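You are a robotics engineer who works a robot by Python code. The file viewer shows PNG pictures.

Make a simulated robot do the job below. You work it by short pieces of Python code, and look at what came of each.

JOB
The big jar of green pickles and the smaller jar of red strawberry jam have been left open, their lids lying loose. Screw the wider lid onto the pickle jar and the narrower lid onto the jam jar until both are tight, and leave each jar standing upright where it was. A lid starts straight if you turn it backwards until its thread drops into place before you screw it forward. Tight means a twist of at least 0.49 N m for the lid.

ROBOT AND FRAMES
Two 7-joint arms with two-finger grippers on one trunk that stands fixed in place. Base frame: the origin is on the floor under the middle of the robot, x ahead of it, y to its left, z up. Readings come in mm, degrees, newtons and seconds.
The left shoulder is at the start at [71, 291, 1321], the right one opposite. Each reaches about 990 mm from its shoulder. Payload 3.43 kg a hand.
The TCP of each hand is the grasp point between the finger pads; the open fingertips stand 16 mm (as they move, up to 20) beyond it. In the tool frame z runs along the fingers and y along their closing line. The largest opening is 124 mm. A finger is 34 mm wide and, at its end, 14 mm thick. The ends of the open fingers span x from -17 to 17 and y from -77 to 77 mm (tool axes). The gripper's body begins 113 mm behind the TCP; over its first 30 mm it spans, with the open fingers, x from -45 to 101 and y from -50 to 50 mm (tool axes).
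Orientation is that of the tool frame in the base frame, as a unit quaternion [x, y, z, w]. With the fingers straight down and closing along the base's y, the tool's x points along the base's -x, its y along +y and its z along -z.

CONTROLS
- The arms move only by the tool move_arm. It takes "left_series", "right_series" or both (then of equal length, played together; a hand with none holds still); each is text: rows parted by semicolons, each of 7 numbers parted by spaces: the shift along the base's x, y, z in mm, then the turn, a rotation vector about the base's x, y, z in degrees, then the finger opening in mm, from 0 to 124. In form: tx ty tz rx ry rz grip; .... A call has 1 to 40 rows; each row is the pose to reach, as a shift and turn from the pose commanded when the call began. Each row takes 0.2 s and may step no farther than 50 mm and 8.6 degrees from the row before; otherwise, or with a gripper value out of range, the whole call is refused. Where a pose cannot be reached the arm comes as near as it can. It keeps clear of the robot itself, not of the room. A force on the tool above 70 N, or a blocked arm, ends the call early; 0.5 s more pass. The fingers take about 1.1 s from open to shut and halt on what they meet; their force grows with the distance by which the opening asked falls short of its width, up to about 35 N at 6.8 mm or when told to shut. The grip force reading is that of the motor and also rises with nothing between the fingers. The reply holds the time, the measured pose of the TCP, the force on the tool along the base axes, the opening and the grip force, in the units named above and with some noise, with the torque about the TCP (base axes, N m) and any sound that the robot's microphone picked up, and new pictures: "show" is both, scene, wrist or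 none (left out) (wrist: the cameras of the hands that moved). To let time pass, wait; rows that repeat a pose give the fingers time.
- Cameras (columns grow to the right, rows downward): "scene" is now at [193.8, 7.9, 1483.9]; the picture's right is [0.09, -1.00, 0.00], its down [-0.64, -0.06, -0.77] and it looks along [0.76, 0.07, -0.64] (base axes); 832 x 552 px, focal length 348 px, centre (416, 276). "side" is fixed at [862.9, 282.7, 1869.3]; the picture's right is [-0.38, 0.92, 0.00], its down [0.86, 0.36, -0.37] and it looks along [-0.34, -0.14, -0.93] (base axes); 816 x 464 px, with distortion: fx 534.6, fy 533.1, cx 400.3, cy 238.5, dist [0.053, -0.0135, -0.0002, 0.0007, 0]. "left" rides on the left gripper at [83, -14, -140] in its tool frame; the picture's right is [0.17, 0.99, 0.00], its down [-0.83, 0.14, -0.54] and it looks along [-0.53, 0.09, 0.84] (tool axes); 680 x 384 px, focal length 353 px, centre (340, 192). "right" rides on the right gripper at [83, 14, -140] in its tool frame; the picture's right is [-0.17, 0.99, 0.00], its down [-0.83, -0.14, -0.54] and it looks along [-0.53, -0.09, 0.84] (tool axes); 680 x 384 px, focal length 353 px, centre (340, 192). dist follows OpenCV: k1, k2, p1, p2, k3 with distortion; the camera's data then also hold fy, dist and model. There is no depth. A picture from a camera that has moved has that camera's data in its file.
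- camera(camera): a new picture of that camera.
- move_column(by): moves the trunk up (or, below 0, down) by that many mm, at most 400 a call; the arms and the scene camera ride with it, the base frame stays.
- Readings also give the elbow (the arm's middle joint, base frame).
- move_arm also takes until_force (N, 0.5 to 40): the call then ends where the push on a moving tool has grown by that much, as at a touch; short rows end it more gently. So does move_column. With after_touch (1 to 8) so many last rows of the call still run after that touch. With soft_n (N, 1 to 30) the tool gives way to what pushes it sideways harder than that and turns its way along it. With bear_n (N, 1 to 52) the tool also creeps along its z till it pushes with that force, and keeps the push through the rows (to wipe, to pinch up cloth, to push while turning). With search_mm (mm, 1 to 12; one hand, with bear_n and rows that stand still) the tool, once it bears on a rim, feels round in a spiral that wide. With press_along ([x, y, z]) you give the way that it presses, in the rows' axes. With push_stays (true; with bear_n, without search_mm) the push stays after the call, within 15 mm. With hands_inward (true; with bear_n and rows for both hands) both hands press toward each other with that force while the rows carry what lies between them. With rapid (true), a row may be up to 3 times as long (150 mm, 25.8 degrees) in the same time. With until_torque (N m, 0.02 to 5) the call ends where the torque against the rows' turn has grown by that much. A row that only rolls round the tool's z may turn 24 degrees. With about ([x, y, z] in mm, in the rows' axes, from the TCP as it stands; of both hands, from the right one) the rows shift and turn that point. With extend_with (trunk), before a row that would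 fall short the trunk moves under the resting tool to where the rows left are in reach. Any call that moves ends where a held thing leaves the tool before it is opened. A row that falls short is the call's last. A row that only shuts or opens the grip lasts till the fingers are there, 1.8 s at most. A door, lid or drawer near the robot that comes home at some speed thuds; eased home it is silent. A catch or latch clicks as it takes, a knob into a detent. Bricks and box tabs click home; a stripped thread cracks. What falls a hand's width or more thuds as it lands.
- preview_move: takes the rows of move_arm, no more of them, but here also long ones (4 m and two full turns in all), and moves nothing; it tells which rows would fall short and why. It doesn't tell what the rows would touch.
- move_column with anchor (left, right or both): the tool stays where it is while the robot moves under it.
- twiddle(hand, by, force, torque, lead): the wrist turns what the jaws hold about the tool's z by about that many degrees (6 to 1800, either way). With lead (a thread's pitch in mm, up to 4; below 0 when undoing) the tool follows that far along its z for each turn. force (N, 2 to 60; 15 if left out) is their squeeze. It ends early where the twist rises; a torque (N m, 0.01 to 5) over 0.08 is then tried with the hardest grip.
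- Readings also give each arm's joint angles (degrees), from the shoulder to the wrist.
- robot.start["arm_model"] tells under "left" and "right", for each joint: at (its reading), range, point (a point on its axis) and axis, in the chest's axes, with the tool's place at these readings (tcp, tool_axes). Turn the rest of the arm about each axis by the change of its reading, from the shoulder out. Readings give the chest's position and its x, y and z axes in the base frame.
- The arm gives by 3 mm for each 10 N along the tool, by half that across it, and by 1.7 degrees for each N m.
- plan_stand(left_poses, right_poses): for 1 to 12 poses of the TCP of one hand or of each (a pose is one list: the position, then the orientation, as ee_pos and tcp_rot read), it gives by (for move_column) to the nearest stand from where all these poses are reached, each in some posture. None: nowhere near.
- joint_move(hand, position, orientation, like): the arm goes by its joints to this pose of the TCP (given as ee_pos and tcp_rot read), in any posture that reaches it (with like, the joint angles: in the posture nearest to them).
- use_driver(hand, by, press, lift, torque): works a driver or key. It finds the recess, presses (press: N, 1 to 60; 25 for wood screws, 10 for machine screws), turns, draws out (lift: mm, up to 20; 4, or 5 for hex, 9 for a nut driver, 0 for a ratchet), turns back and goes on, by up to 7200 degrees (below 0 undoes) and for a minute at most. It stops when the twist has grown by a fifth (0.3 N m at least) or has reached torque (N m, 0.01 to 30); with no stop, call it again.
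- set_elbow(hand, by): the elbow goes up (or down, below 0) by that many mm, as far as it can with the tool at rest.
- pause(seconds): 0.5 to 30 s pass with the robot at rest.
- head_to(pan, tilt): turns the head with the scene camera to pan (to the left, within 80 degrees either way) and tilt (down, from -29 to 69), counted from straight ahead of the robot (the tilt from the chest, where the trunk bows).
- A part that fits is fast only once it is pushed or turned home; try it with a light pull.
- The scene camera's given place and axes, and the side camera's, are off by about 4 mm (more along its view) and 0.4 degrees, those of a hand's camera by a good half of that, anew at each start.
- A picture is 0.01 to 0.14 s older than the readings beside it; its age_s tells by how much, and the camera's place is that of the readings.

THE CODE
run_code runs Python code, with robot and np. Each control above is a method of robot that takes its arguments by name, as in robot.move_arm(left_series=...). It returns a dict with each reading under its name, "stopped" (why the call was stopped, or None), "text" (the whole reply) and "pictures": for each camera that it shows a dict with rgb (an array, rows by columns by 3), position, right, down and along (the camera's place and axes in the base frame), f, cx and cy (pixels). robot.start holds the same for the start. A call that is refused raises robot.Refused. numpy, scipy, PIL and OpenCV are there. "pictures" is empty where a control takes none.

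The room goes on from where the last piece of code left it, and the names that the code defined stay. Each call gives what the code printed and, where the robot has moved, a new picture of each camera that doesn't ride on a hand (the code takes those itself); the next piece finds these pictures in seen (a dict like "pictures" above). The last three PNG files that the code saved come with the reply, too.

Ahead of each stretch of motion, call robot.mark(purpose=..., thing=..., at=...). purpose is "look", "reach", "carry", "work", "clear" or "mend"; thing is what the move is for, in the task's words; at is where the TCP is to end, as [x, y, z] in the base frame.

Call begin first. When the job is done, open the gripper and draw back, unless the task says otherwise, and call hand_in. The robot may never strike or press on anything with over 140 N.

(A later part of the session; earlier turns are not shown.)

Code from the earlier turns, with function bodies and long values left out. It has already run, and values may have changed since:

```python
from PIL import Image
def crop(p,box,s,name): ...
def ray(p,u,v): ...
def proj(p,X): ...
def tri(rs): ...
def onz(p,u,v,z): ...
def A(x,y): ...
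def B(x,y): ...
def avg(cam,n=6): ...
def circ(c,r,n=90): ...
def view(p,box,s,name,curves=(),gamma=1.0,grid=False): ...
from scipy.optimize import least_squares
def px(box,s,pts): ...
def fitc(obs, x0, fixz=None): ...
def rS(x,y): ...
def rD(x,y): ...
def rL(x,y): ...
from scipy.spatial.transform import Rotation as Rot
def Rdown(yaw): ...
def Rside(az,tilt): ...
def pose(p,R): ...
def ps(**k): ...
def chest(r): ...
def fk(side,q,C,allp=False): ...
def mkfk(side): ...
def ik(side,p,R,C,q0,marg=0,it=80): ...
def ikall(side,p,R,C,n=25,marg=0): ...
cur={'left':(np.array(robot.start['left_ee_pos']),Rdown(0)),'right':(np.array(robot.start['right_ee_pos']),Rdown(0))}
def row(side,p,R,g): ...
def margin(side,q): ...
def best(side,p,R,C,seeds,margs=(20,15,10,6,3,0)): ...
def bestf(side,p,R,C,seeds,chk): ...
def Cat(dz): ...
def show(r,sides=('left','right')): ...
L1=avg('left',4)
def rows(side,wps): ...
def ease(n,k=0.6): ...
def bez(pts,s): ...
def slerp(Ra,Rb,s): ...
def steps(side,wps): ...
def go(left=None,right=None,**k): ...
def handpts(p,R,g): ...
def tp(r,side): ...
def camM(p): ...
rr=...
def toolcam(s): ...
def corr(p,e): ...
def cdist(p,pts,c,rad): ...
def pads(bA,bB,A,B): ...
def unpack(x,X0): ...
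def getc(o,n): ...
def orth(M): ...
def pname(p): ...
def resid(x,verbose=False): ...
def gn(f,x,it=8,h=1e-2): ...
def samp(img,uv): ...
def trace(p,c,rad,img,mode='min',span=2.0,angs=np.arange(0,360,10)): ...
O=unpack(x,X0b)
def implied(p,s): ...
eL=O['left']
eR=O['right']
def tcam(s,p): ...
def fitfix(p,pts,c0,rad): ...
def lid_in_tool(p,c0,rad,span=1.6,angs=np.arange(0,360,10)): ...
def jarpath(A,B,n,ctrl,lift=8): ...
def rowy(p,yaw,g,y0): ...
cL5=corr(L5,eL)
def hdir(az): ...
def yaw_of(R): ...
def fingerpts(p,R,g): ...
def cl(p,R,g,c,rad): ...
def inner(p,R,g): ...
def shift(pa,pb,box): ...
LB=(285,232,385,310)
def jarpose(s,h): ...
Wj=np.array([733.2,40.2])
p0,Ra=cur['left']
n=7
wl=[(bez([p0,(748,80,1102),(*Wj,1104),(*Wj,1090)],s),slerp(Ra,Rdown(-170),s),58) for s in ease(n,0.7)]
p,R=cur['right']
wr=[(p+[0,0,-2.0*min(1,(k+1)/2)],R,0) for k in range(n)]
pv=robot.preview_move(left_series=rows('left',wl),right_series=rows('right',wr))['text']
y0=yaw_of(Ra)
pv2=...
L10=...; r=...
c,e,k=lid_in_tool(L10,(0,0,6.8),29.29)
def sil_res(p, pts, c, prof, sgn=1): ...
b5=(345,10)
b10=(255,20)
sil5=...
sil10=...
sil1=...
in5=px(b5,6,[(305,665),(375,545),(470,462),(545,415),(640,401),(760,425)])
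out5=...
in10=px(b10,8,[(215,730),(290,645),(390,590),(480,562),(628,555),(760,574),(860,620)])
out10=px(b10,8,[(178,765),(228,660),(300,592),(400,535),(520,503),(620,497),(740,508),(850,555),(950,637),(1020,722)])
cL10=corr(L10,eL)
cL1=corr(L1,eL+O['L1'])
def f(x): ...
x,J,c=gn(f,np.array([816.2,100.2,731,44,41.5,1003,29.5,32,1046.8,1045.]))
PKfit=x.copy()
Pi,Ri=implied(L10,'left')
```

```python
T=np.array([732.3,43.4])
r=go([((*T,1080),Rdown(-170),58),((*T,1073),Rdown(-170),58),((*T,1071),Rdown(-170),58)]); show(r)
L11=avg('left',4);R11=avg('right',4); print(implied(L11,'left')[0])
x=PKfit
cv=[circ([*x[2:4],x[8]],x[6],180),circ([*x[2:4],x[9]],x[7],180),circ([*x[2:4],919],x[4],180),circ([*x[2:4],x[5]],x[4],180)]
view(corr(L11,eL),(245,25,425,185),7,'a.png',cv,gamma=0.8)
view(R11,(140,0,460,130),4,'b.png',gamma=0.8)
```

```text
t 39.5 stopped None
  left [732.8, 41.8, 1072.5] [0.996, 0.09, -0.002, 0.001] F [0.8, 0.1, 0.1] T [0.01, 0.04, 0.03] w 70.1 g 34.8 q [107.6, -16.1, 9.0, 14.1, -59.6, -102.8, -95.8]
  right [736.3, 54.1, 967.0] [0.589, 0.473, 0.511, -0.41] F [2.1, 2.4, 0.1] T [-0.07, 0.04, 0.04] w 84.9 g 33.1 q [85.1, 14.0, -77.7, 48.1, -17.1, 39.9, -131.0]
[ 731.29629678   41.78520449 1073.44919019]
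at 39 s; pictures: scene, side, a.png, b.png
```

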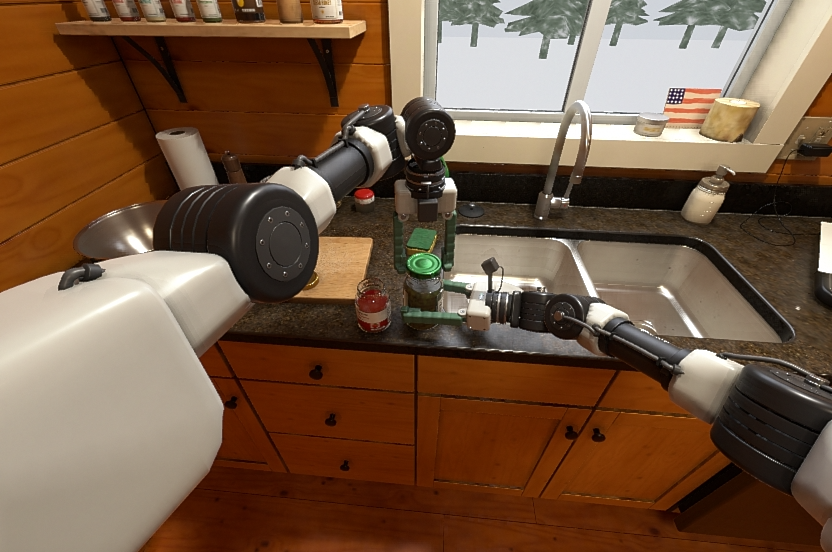

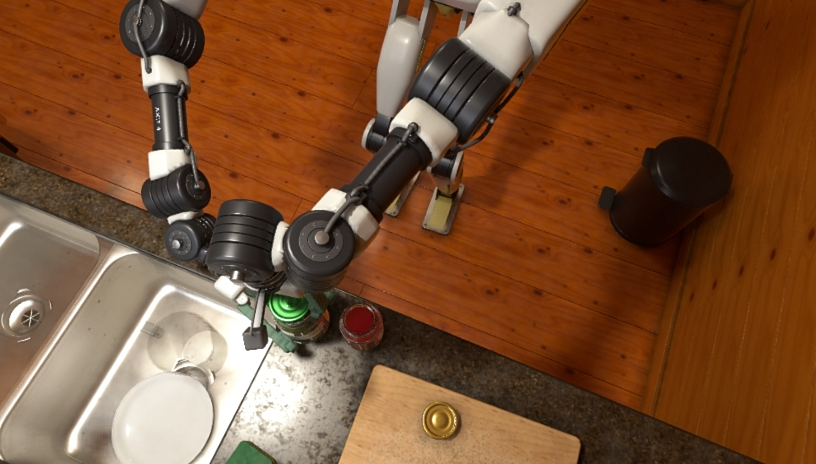

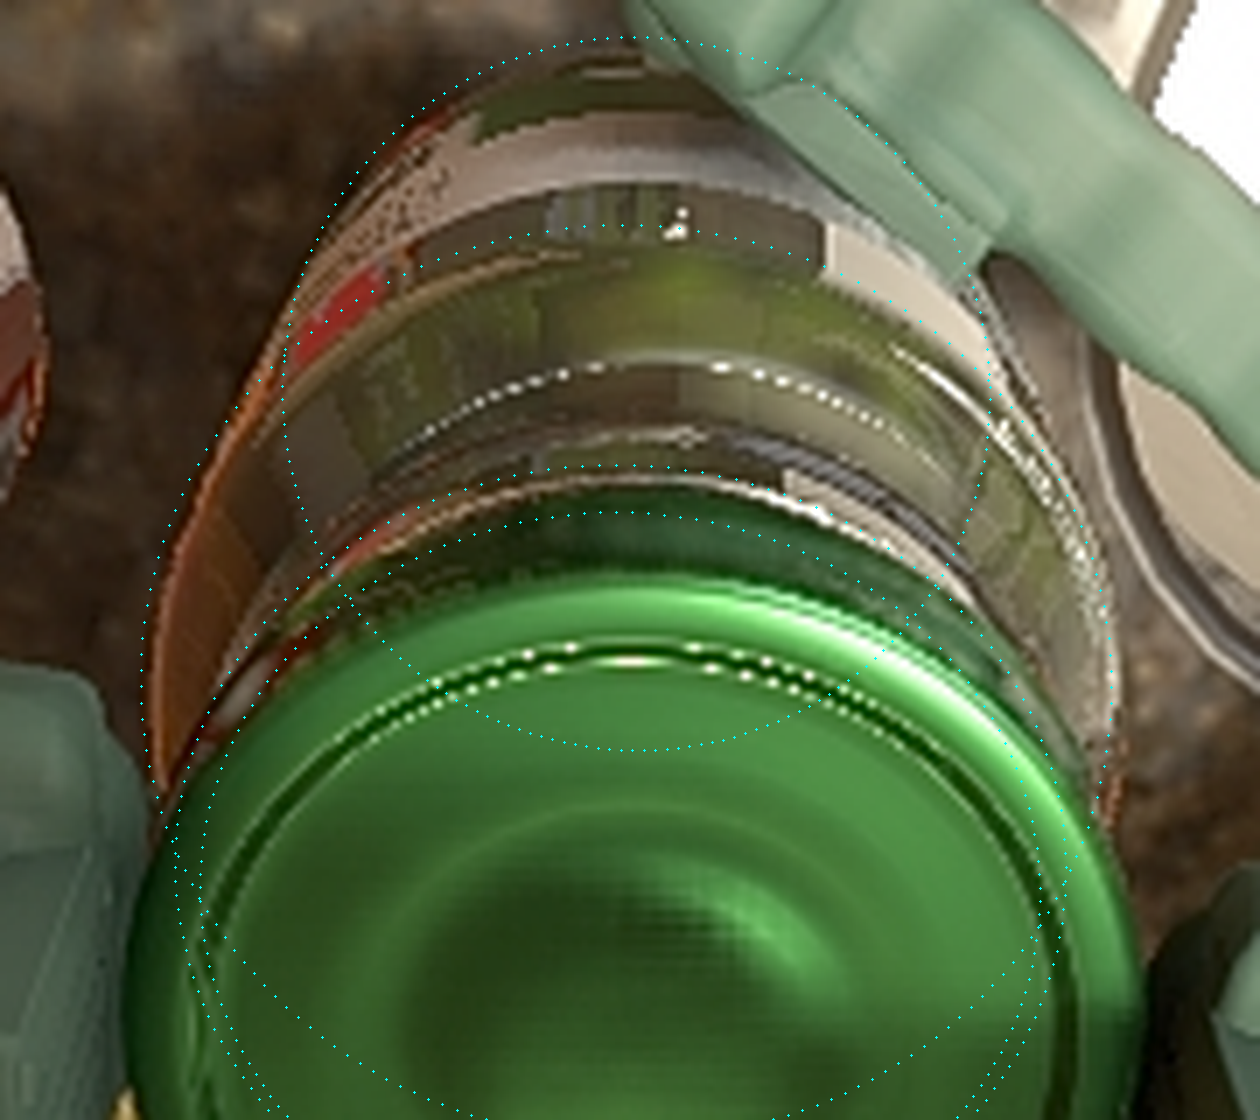

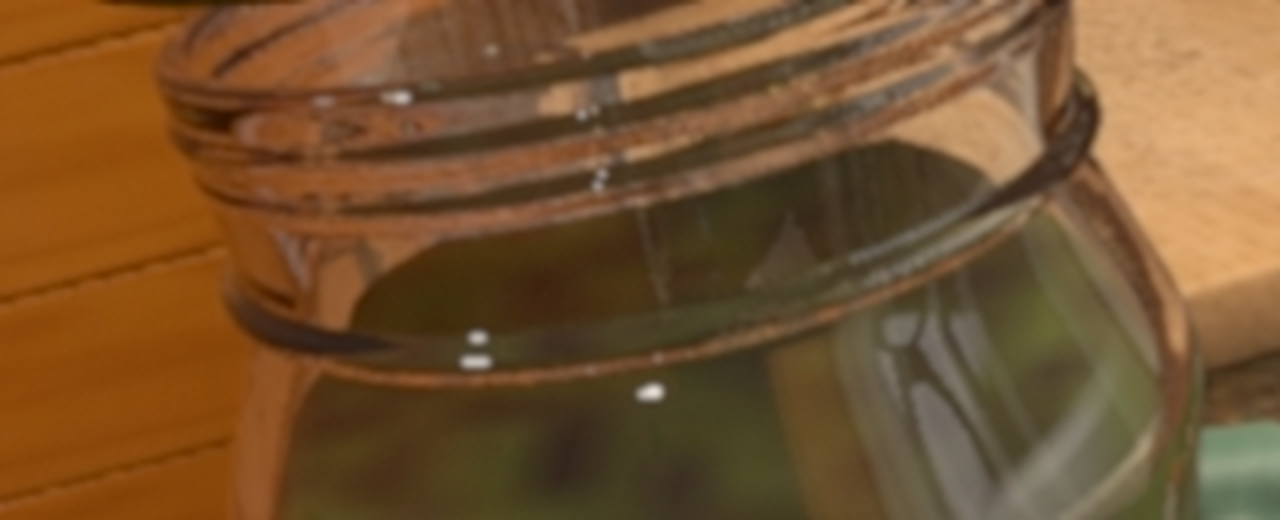

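```python
rb,zsh=PKfit[4],PKfit[5]
profP=[(914,rb-4),(916,rb-1.2),(919,rb),(zsh,rb),(zsh+5,rb-1.2),(zsh+12,rb-5),(1024,31)]
def jar_in_tool(p,sil,ztcp,prof):
    q=tcam('left',p); pr=[(ztcp-z,rr_) for z,rr_ in prof][::-1]
    s=least_squares(lambda c:sil_res(q,sil,c,pr),[0.1,0.1],diff_step=1e-2,x_scale=1); x,J,c=gn(lambda c:sil_res(q,sil,c,pr),np.array([0.,0.]))
    return x.round(2),sil_res(q,sil,x,pr).round(1)
sil11=px((245,25),7,[(160,790),(152,690),(165,580),(210,465),(290,320),(370,185),(470,95),(560,56),(1128,760),(1120,640),(1095,530),(1040,400),(980,285)])
print(jar_in_tool(L11,sil11,1072.3,profP)); print(jar_in_tool(L10,sil10,1090.2,profP))
print(lid_in_tool(L11,(0,0,6.8),29.29))
q=tcam('left',L11)
view(q,(245,25,425,185),7,'a.png',[circ([0.4,0,21.6],34.7,180),circ([0.4,0,1072.3-1045.6],33.1,180),circ([0.4,0,1072.3-zsh],rb,180)],gamma=0.8)
```

```text
(array([ 1.29, -0.06]), array([ 0.3,  0.1,  0.2,  0.4, -0. , -0.4, -0.2,  0.1,  0.5, -0.3,  0.1,
        0.4, -0.2]))
(array([ 0.76, -3.34]), array([ 0.4,  0.3,  0.5,  0.3, -0.2, -0.9,  0.3, -0.5, -0.7,  0.2,  0.7,
        0.5]))
(array([ 0.53, -0.1 ,  6.5 ]), np.float64(0.12), 25)
at 39 s; pictures: a.png
```

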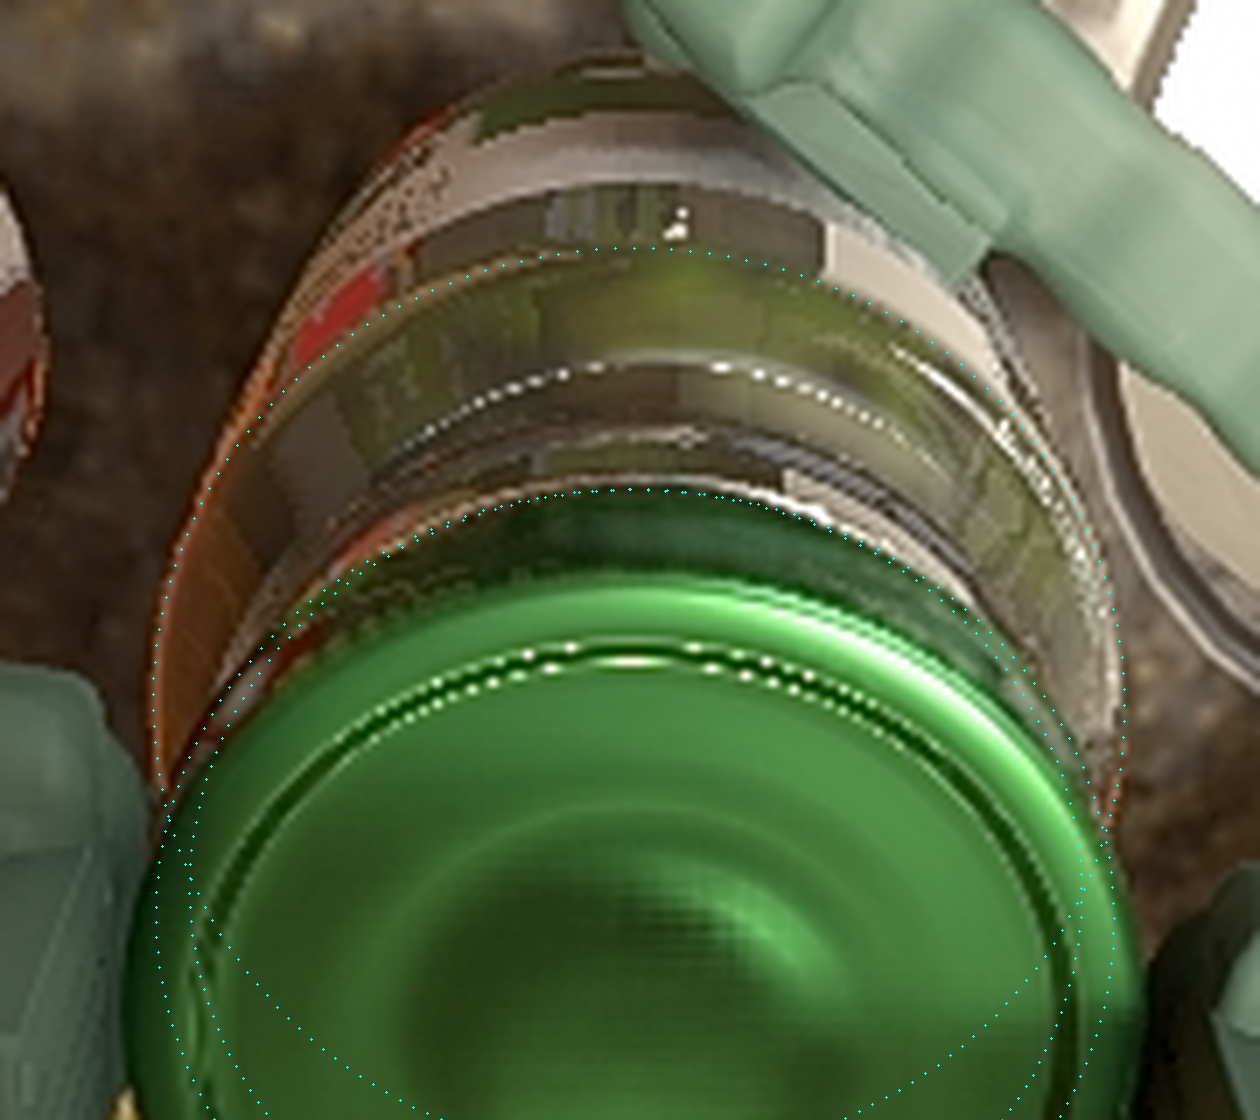

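```python
def extra(r):
    keys=('time_s','left_','right_','trunk','chest','head','left joints','right joints')
    return [l for l in r['text'].split('\n') if not l.startswith(keys)]
T=np.array([732.8,43.5])
r=go([((*T,z),Rdown(-170),58) for z in np.arange(1069,1055,-2.0)],until_force=4); show(r); print(extra(r))
L12=avg('left',3);R12=avg('right',3); print(lid_in_tool(L12,(0,0,6.8),29.29))
view(L12,(245,25,425,245),5,'a.png',gamma=0.8)
view(R12,(140,0,460,130),4,'b.png',gamma=0.8)
```

```text
t 41.5 stopped stopped in row 7 (left hand): the force on the tool changed by as much as was asked; the commanded pose now lies on the row's line, as far along as the tool got
  left [732.0, 43.3, 1058.3] [0.996, 0.09, -0.001, 0.001] F [-0.9, 0.4, 0.8] T [-0.04, 0.01, 0.0] w 70.1 g 35.2 q [106.3, -16.0, 7.8, 14.8, -59.6, -101.7, -96.0]
  right [736.2, 54.0, 967.0] [0.589, 0.474, 0.509, -0.411] F [0.6, -0.7, -4.5] T [-0.02, -0.09, 0.02] w 84.9 g 33.8 q [85.1, 14.0, -77.7, 48.3, -17.3, 39.7, -130.9]
["stopped in row 7 (left hand): the force on the tool changed by as much as was asked; the commanded pose now lies on the row's line, as far along as the tool got"]
(array([ 0.35, -0.03,  6.81]), np.float64(0.13), 29)
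at 42 s; pictures: scene, side, a.png, b.png
```

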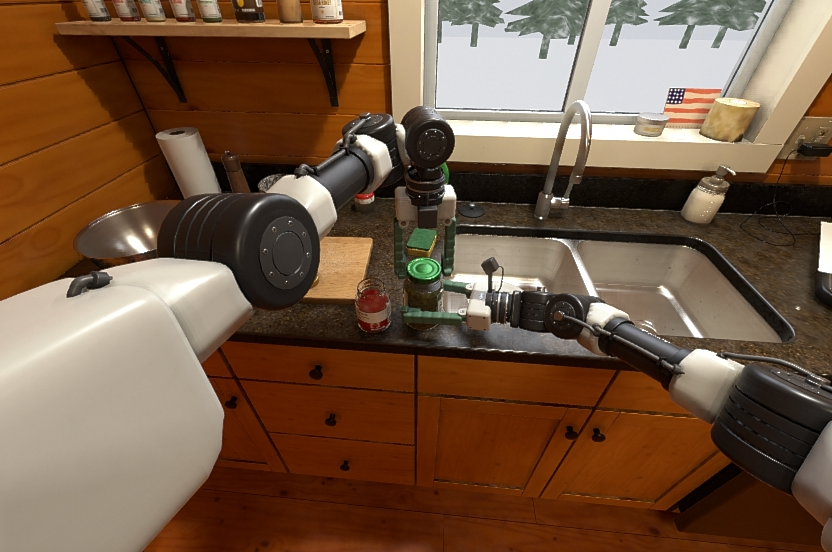

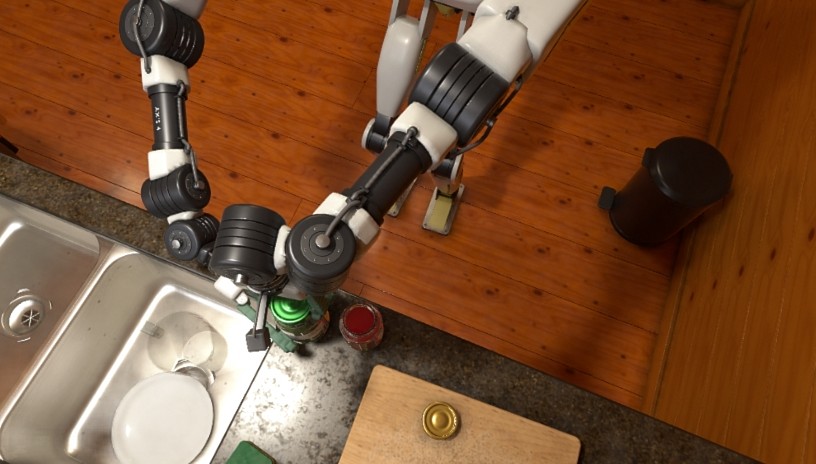

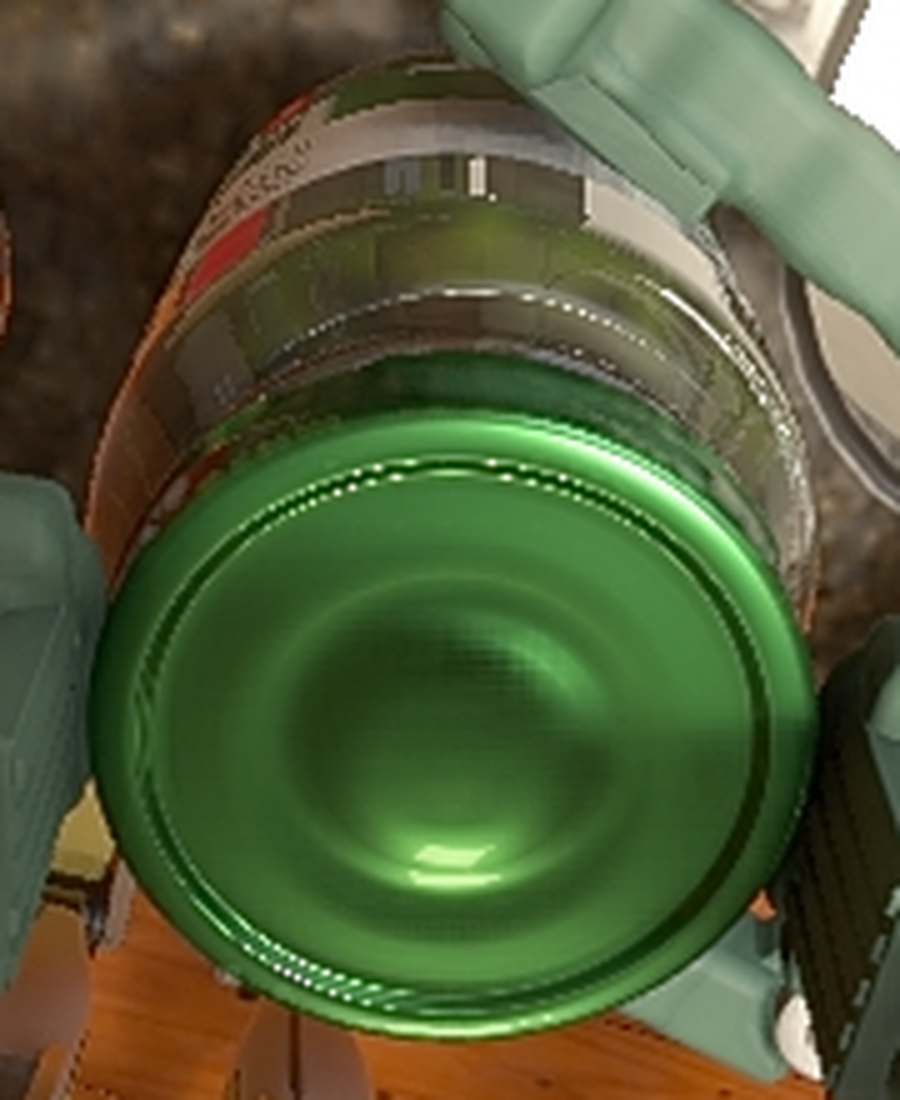

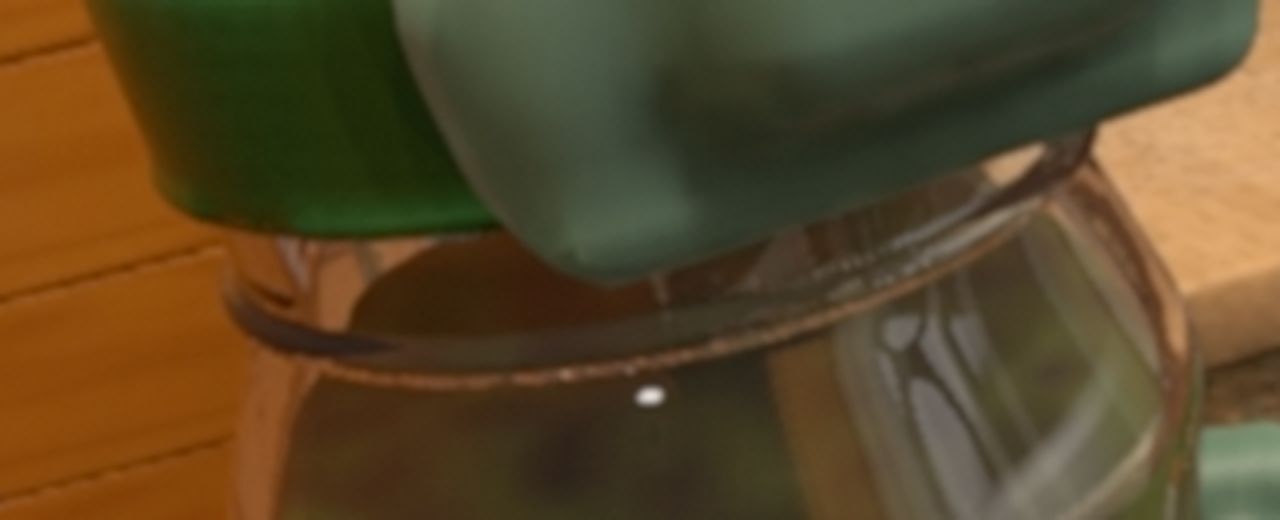

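```python
yawL=-170.
def roll(by,step,g,**k):
    global yawL
    n=int(np.ceil(abs(by)/step-1e-6)); s='; '.join('0 0 0 0 0 %.2f %g'%(by*(i+1)/n,g) for i in range(n))
    r=robot.move_arm(left_series=s,**k)
    ym=yaw_of(Rot.from_quat(r['left_tcp_rot'])); exp=yawL+(by if r['stopped'] is None else by/2)
    yawL=ym+360*round((exp-ym)/360)
    cur['left']=(np.array(r['left_ee_pos'],float),Rot.from_quat(r['left_tcp_rot']))
    print('t',r['time_s'],'yaw %.0f'%yawL,r['left_ee_pos'],'F',r['left_force'],'T',r['left_ft_torque'],'w',r['left_gripper_width'],'| R F',r['right_force'],'T',r['right_ft_torque'],'q',r['left_joint angles'],extra(r))
    return r
def heard(r): return any(('sound' in l.lower() or 'click' in l.lower() or 'heard' in l.lower()) for l in extra(r))
robot.mark(purpose="work",thing="wider green lid, turned backwards till its thread drops in",at=[733,43,1058])
r=roll(60,15,58,bear_n=5)
print([k for k in r.keys() if k not in rr.keys()])
Ra_=avg('right',2); view(Ra_,(140,0,460,130),4,'b.png',gamma=0.8)
```

```text
t 42.8 yaw -112 [730.6, 42.8, 1057.7] F [-2.8, 0.2, 2.4] T [-0.04, 0.07, -1.17] w 70.1 | R F [0.4, -1.3, -8.8] T [0.1, 0.05, 1.17] q [100.7, -18.1, 10.8, 25.6, -53.6, -108.7, -44.9] []
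[]
at 43 s; pictures: scene, side, b.png
```

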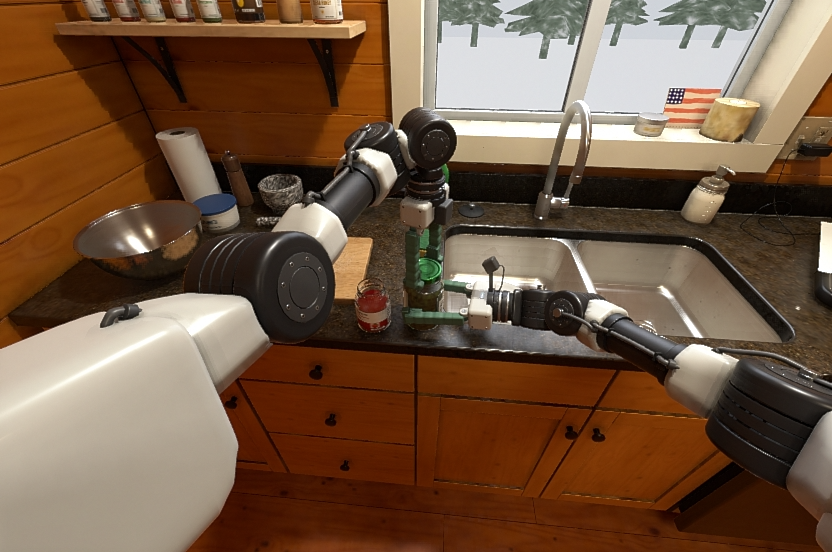

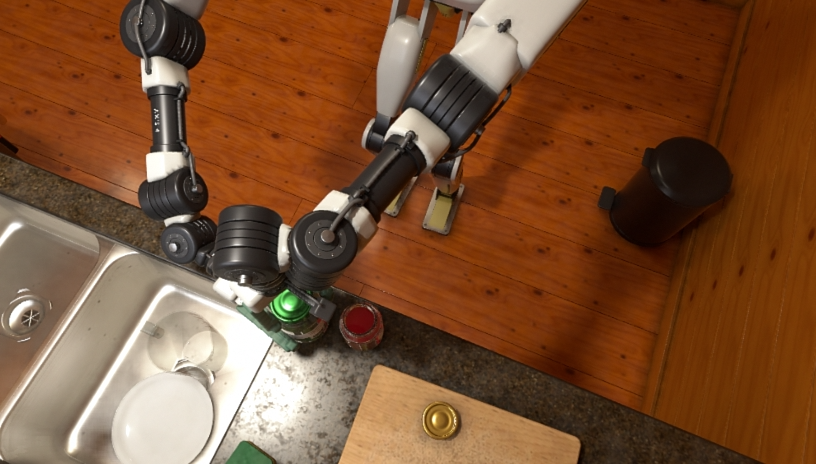

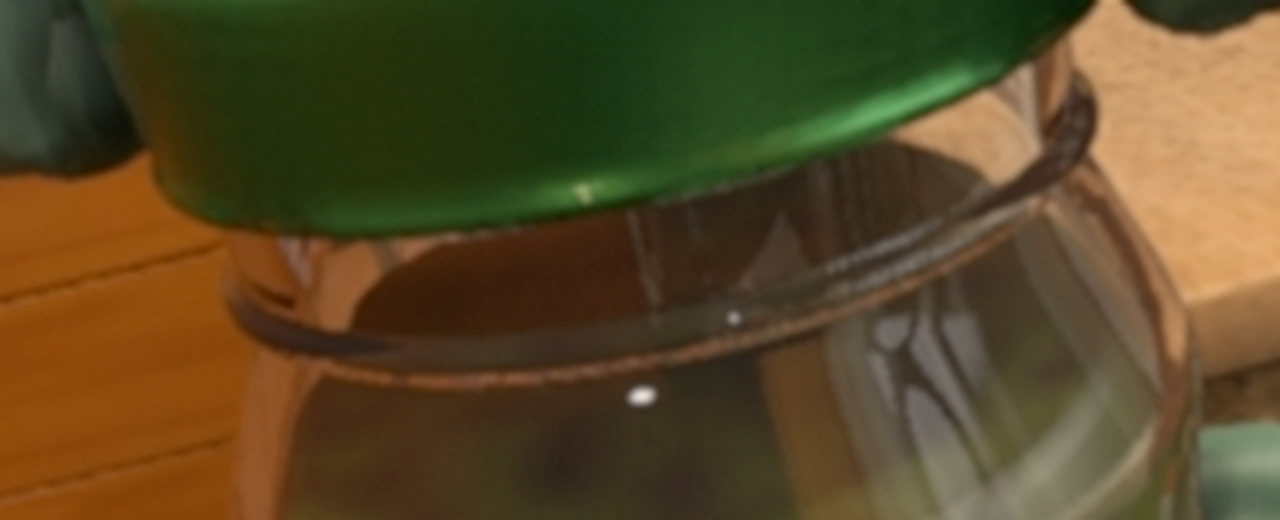

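```python
print(r['text'])
print(shift(R12,Ra_,LB))
La_=avg('left',3); print(lid_in_tool(La_,(0,0,6.8),29.29))
view(Ra_,(0,0,680,384),2,'a.png',gamma=0.8)
view(La_,(170,20,510,300),4,'c.png',gamma=0.8)
```

```text
time_s: 42.8
left_ee_pos: [730.6, 42.8, 1057.7]
left_tcp_rot: [0.828, 0.561, -0.002, -0.001]
left_force: [-2.8, 0.2, 2.4]
left_ft_torque: [-0.04, 0.07, -1.17]
left_gripper_width: 70.1
left_grasp_force: 35.2
left_joint angles: [100.7, -18.1, 10.8, 25.6, -53.6, -108.7, -44.9]
left_elbow: [436.3, 176.4, 1256.8]
right_ee_pos: [733.3, 54.0, 968.1]
right_tcp_rot: [0.581, 0.483, 0.502, -0.421]
right_force: [0.4, -1.3, -8.8]
right_ft_torque: [0.1, 0.05, 1.17]
right_gripper_width: 84.9
right_grasp_force: 33.5
right_joint angles: [86.2, 13.0, -79.0, 45.3, -18.1, 43.4, -131.2]
right_elbow: [408.1, -347.2, 1137.8]
left joints allow a turn about the tool's z of: [130.0, -30.0]
trunk travel left (down, up): [-474.0, 116.0]
chest position: [52.6, -0.4, 1329.0]
chest axes: [[0.9031, 0.0001, -0.4294], [0.0, 1.0, 0.0002], [0.4294, -0.0002, 0.9031]]
head pan, tilt: [5.2, 39.8]
(np.float32(0.17), np.float32(-0.33), 0.96)
(array([-3.53,  1.79, 10.37]), np.float64(1.38), 34)
at 43 s; pictures: a.png, c.png
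```

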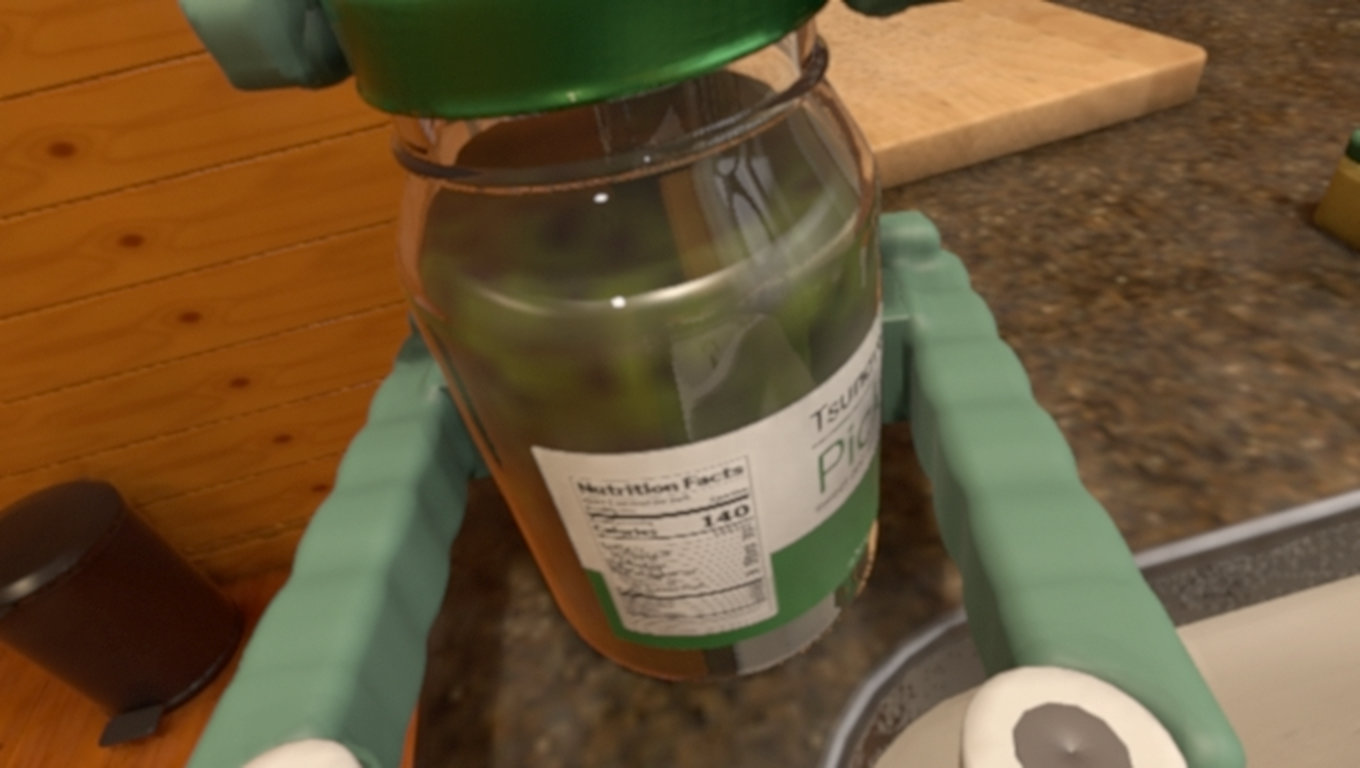

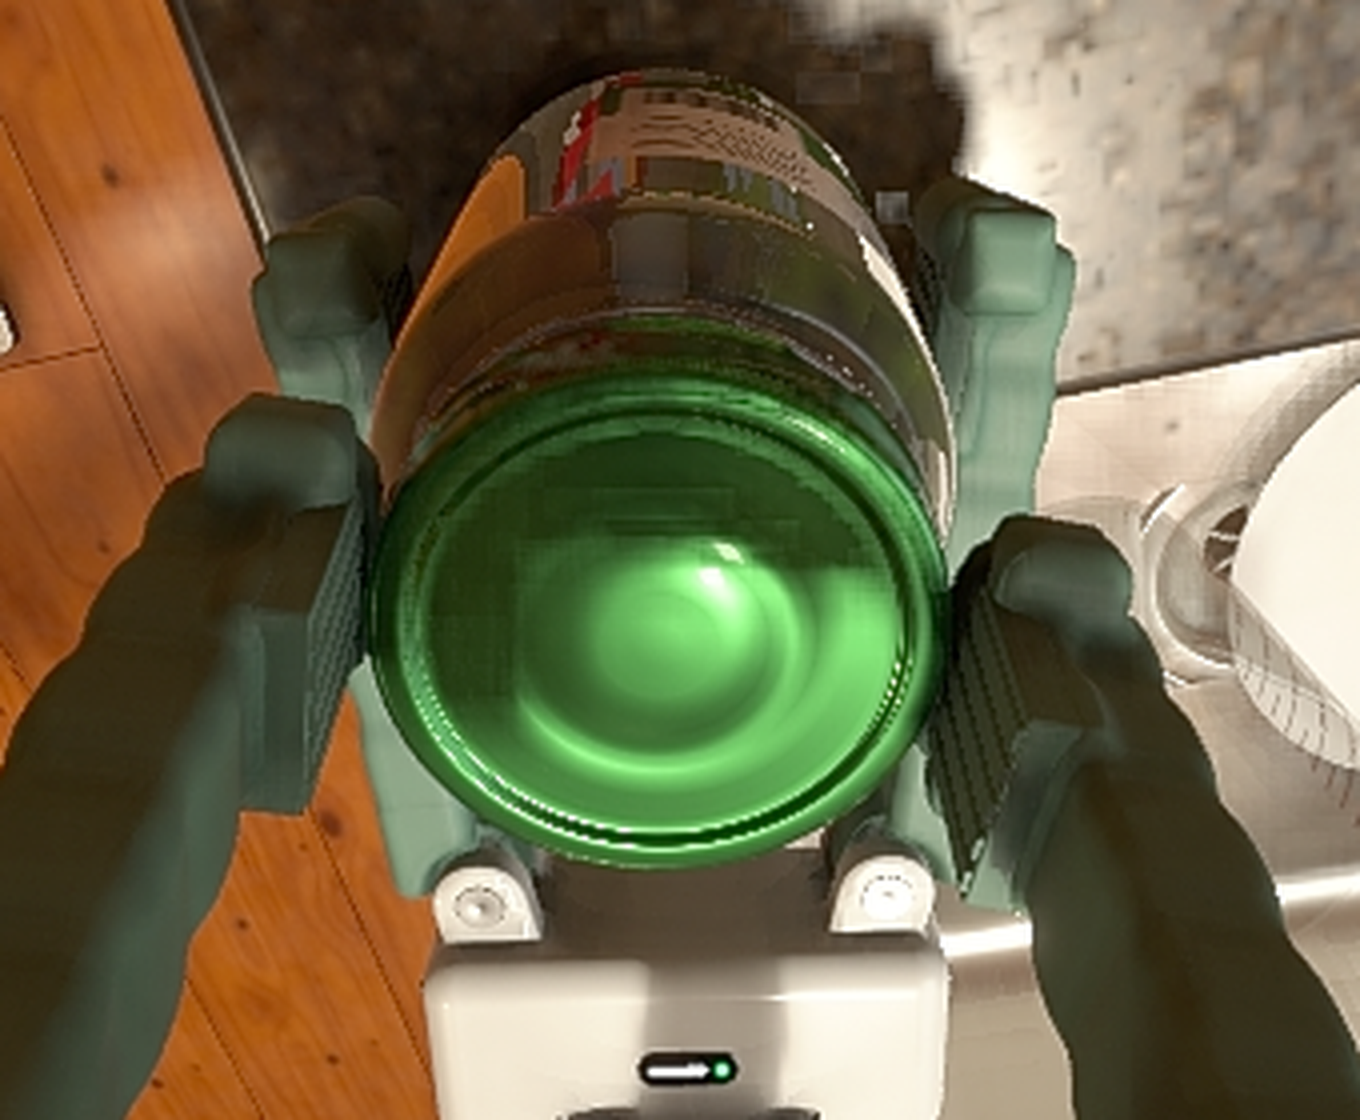

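```python
def edge_col(p,us,v0,v1,fn):
    a=p['rgb'].astype(float); out=[]
    for u in us:
        col=fn(a[v0:v1,u-1:u+2].mean(1)); g=np.diff(col); k=np.argmax(g); w=np.clip(g[max(k-2,0):k+3],0,None); out.append((u+.5,v0+1+(np.arange(max(k-2,0),max(k-2,0)+len(w))*w).sum()/w.sum()))
    return np.array(out)
redness=lambda c:(c[:,0]+2)/(c[:,1]+2)
us=list(range(200,262,8))
e12=edge_col(R12,us,45,68,redness); ea=edge_col(Ra_,us,45,68,redness); print(e12[:,1].round(1),ea[:,1].round(1))
cRa=corr(Ra_,eR)
def circ3(c,rad,tx,ty,n=241):
    P=circ([0,0,0],rad,n); return np.array(c)+Rot.from_rotvec(np.radians([tx,ty,0])).apply(P)
def cd3(p,pts,P):
    uv=proj(p,P); a=uv[:-1];d=uv[1:]-a; out=[]
    for q in pts:
        t=np.clip(((q-a)*d).sum(1)/(d*d).sum(1),0,1); v=q-a-t[:,None]*d; k=np.argmin((v*v).sum(1)); out.append(v[k]@(np.array([d[k,1],-d[k,0]])/np.linalg.norm(d[k])))
    return np.array(out)
lidb=px((140,0),4,[(158,190),(200,220),(300,238),(400,237),(500,228),(600,213),(700,192),(800,168),(900,130),(1000,82),(1060,38)])
bead=px((140,0),4,[(226,300),(250,340),(320,372),(450,389),(600,376),(750,346),(900,290),(1000,232),(1070,180),(1097,120)])
for nm,pts,c0,rad in [('lid',lidb,[730,43,1036],34.7),('bead',bead,[730,43,1027],33)]:
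    x,J,c=gn(lambda x:cd3(cRa,pts,circ3(x[:3],rad,0,0)),np.array(c0,float)); print(nm,x.round(1),np.sqrt(c/len(pts)).round(2))
    x,J,c=gn(lambda x:cd3(cRa,pts,circ3([730.3,43,x[0]],x[1],x[2],x[3])),np.array([c0[2],rad,0,0.])); print(nm,'tilt',x.round(1),np.sqrt(c/len(pts)).round(2))
```

```text
[55.5 56.9 58.9 59.2 59.1 58.4 58.4 58.4] [56.  57.6 58.  59.8 59.2 58.3 58.1 60.3]
lid [ 730.4   40.3 1039.5] 0.7
lid tilt [1.0397e+03 3.5500e+01 1.5000e+00 4.0000e-01] 0.36
bead [ 730.2   37.4 1030.9] 0.75
bead tilt [ 1.0301e+03  3.4600e+01  1.8000e+00 -1.0000e-01] 0.64
at 43 s; pictures: none, as the robot has not moved
```

```python
robot.mark(purpose="work",thing="wider green lid, screwed forward on the pickle jar",at=[733,43,1057])
print(robot.preview_move(left_series='; '.join('0 0 0 0 0 %d 58'%(-k) for k in range(20,121,20)))['text'])
r=roll(-12,12,58,bear_n=4)
r=roll(-90,15,58,until_torque=0.5)
Rb_=avg('right',2); print(edge_col(Rb_,us,45,72,redness)[:,1].round(1),shift(R12,Rb_,LB)); view(Rb_,(140,0,460,130),4,'b.png',gamma=0.8)
```

```text
every row is in reach
t 43.6 yaw -122 [732.6, 41.5, 1057.6] F [1.8, 0.2, 3.2] T [0.05, 0.01, 0.08] w 70.1 | R F [-1.2, -0.4, -6.3] T [0.07, -0.12, -0.11] q [101.9, -17.5, 10.5, 23.2, -56.3, -107.2, -52.1] []
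t 45.1 yaw -212 [732.7, 43.1, 1057.6] F [2.7, -0.3, 3.7] T [0.04, -0.01, 0.06] w 70.1 | R F [-1.2, 0.2, -5.0] T [-0.04, -0.15, -0.06] q [108.3, -15.5, 4.8, 11.1, -61.3, -97.8, -135.9] []
[66.8 68.6 68.3 67.7 67.  65.2 66.  61.2] (np.float32(0.14), np.float32(-0.36), 0.95)
at 45 s; pictures: scene, side, b.png
```

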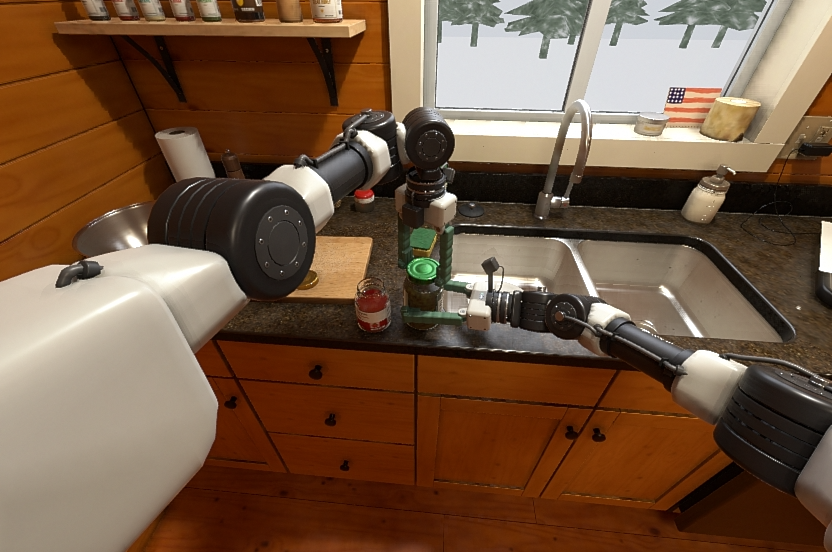

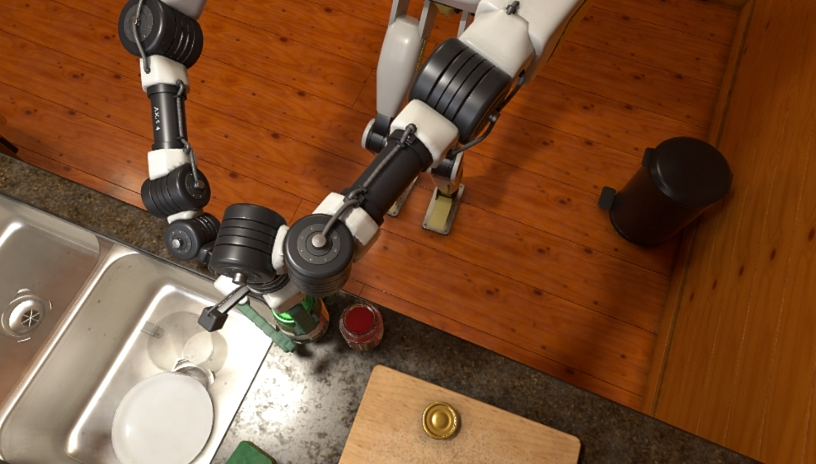

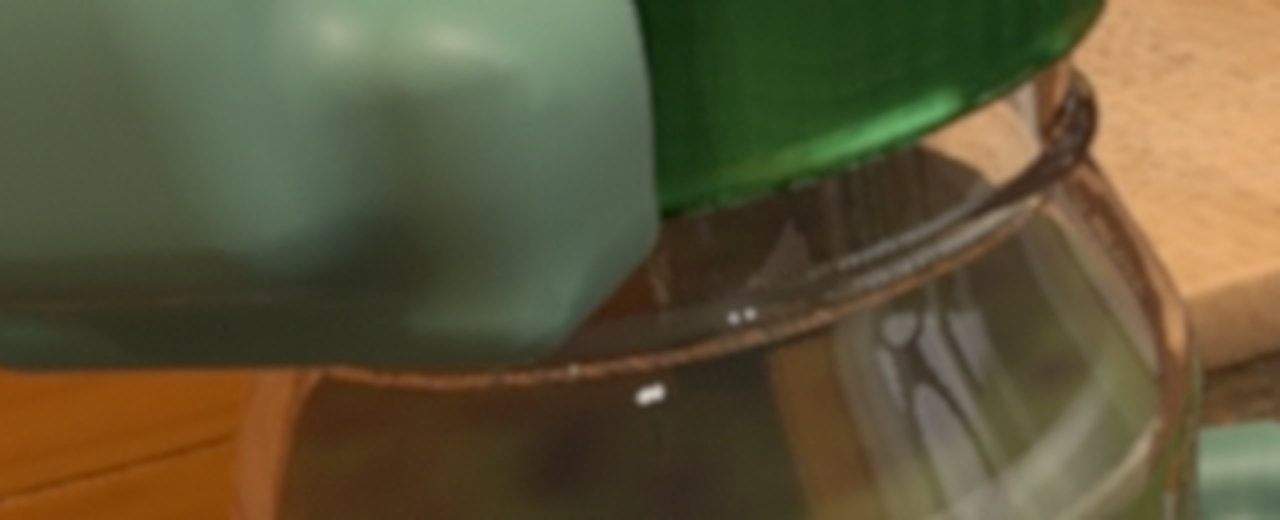

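```python
def regrip_rows(back,gopen,gshut,dxyz=(0,0,0)):
    n=int(np.ceil(back/23.5)); d='%.2f %.2f %.2f'%tuple(dxyz)
    return '; '.join(['0 0 0 0 0 0 %g'%gopen]+(['%s 0 0 0 %g'%(d,gopen)] if any(dxyz) else [])+['%s 0 0 %.2f %g'%(d,back*(i+1)/n,gopen) for i in range(n)]+['%s 0 0 %.2f %g'%(d,back,gshut)])
s=regrip_rows(258,82,58)
print(robot.preview_move(left_series=s)['text'])
print(robot.preview_move(left_series=s+'; '+'; '.join('0 0 -1 0 0 %d 58'%k for k in range(238,-1,-20)))['text'])
Lb_=avg('left',3); print(lid_in_tool(Lb_,(-1,0,7),29.29)); view(tcam('left',Lb_),(170,20,510,300),4,'c.png',[circ([0,0,7],29.29)],gamma=0.8)
```

```text
every row is in reach
every row is in reach
(array([-2.11,  0.56,  8.22]), np.float64(0.9), 31)
at 45 s; pictures: scene, side, c.png
```

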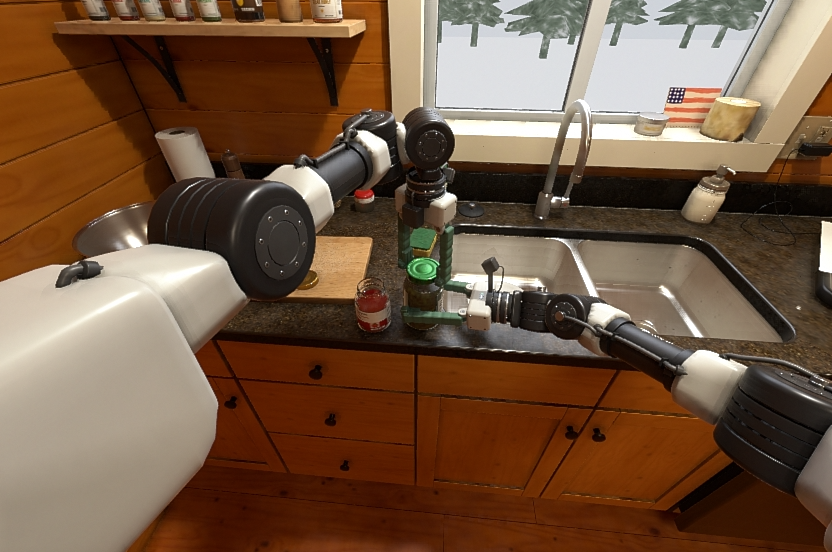

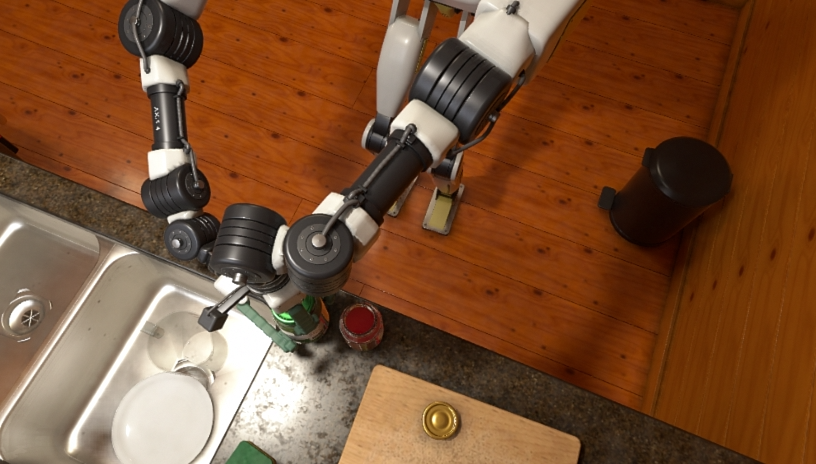

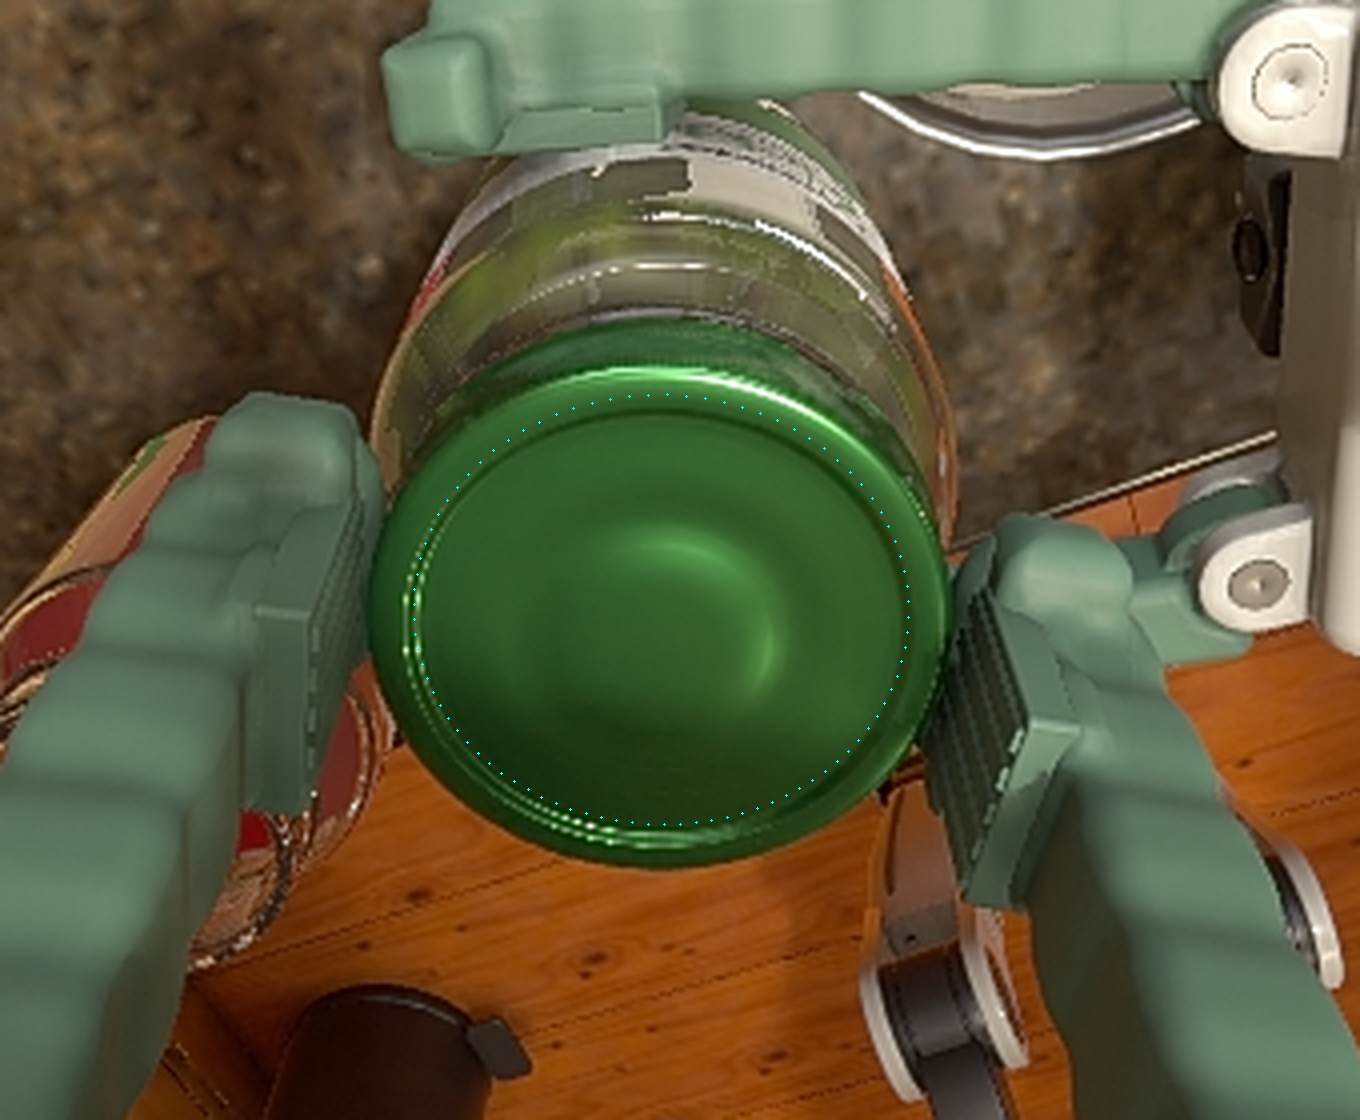

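```python
r=robot.move_arm(left_series=s); show(r); print(extra(r)); yawL+=258
Lc_=avg('left',3); print(lid_in_tool(Lc_,(0,0,7),29.29)); Rc_=avg('right',2)
view(tcam('left',Lc_),(170,20,510,300),3,'c.png',[circ([0,0,7],29.29)],gamma=0.8)
if r['stopped'] is None and abs(r['left_gripper_width']-70)<2:
    r=roll(-120,20,58,bear_n=4,until_torque=0.25)
    if r['stopped'] is None: r=roll(-138,10,58,bear_n=4,until_torque=0.2)
Rd_=avg('right',2)
im=Image.new('RGB',(1280,1040)); im.paste(view(Rc_,(140,0,460,130),4,None,gamma=0.8),(0,0)); im.paste(view(Rd_,(140,0,460,130),4,None,gamma=0.8),(0,520)); im.save('b.png'); print(shift(R12,Rd_,LB))
```

```text
t 50.8 stopped None
  left [731.7, 42.1, 1056.4] [-0.392, 0.92, -0.001, -0.001] F [0.5, -0.8, 0.4] T [-0.03, -0.04, -0.01] w 70.2 g 34.8 q [110.9, -15.0, 1.7, 5.9, -59.8, -92.9, 120.7]
  right [735.8, 53.3, 966.9] [0.588, 0.473, 0.511, -0.411] F [0.1, -0.2, -4.8] T [0.07, 0.03, 0.03] w 84.3 g 33.5 q [85.1, 14.1, -77.7, 48.5, -17.2, 39.7, -130.9]
[]
(array([-2.75, -0.92,  9.39]), np.float64(1.14), 33)
t 53.1 yaw -74 [733.1, 43.7, 1055.6] F [0.8, -0.6, 2.2] T [-0.01, 0.0, 0.11] w 70.2 | R F [-0.4, 0.6, -4.2] T [0.06, 0.01, -0.09] q [109.5, -15.2, 2.6, 8.3, -59.9, -95.1, 0.7] []
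t 54.7 yaw -111 [733.1, 43.5, 1055.2] F [-2.0, -1.2, 2.7] T [-0.01, 0.1, -0.46] w 70.2 | R F [2.1, 0.5, -9.0] T [0.11, 0.0, 0.52] q [109.5, -15.2, 2.6, 8.3, -60.5, -94.9, -36.3] ['stopped in row 6 (left hand): the torque grew by the amount asked; the commanded pose is now the measured one']
(np.float32(0.32), np.float32(-0.59), 0.95)
at 55 s; pictures: scene, side, c.png, b.png
```

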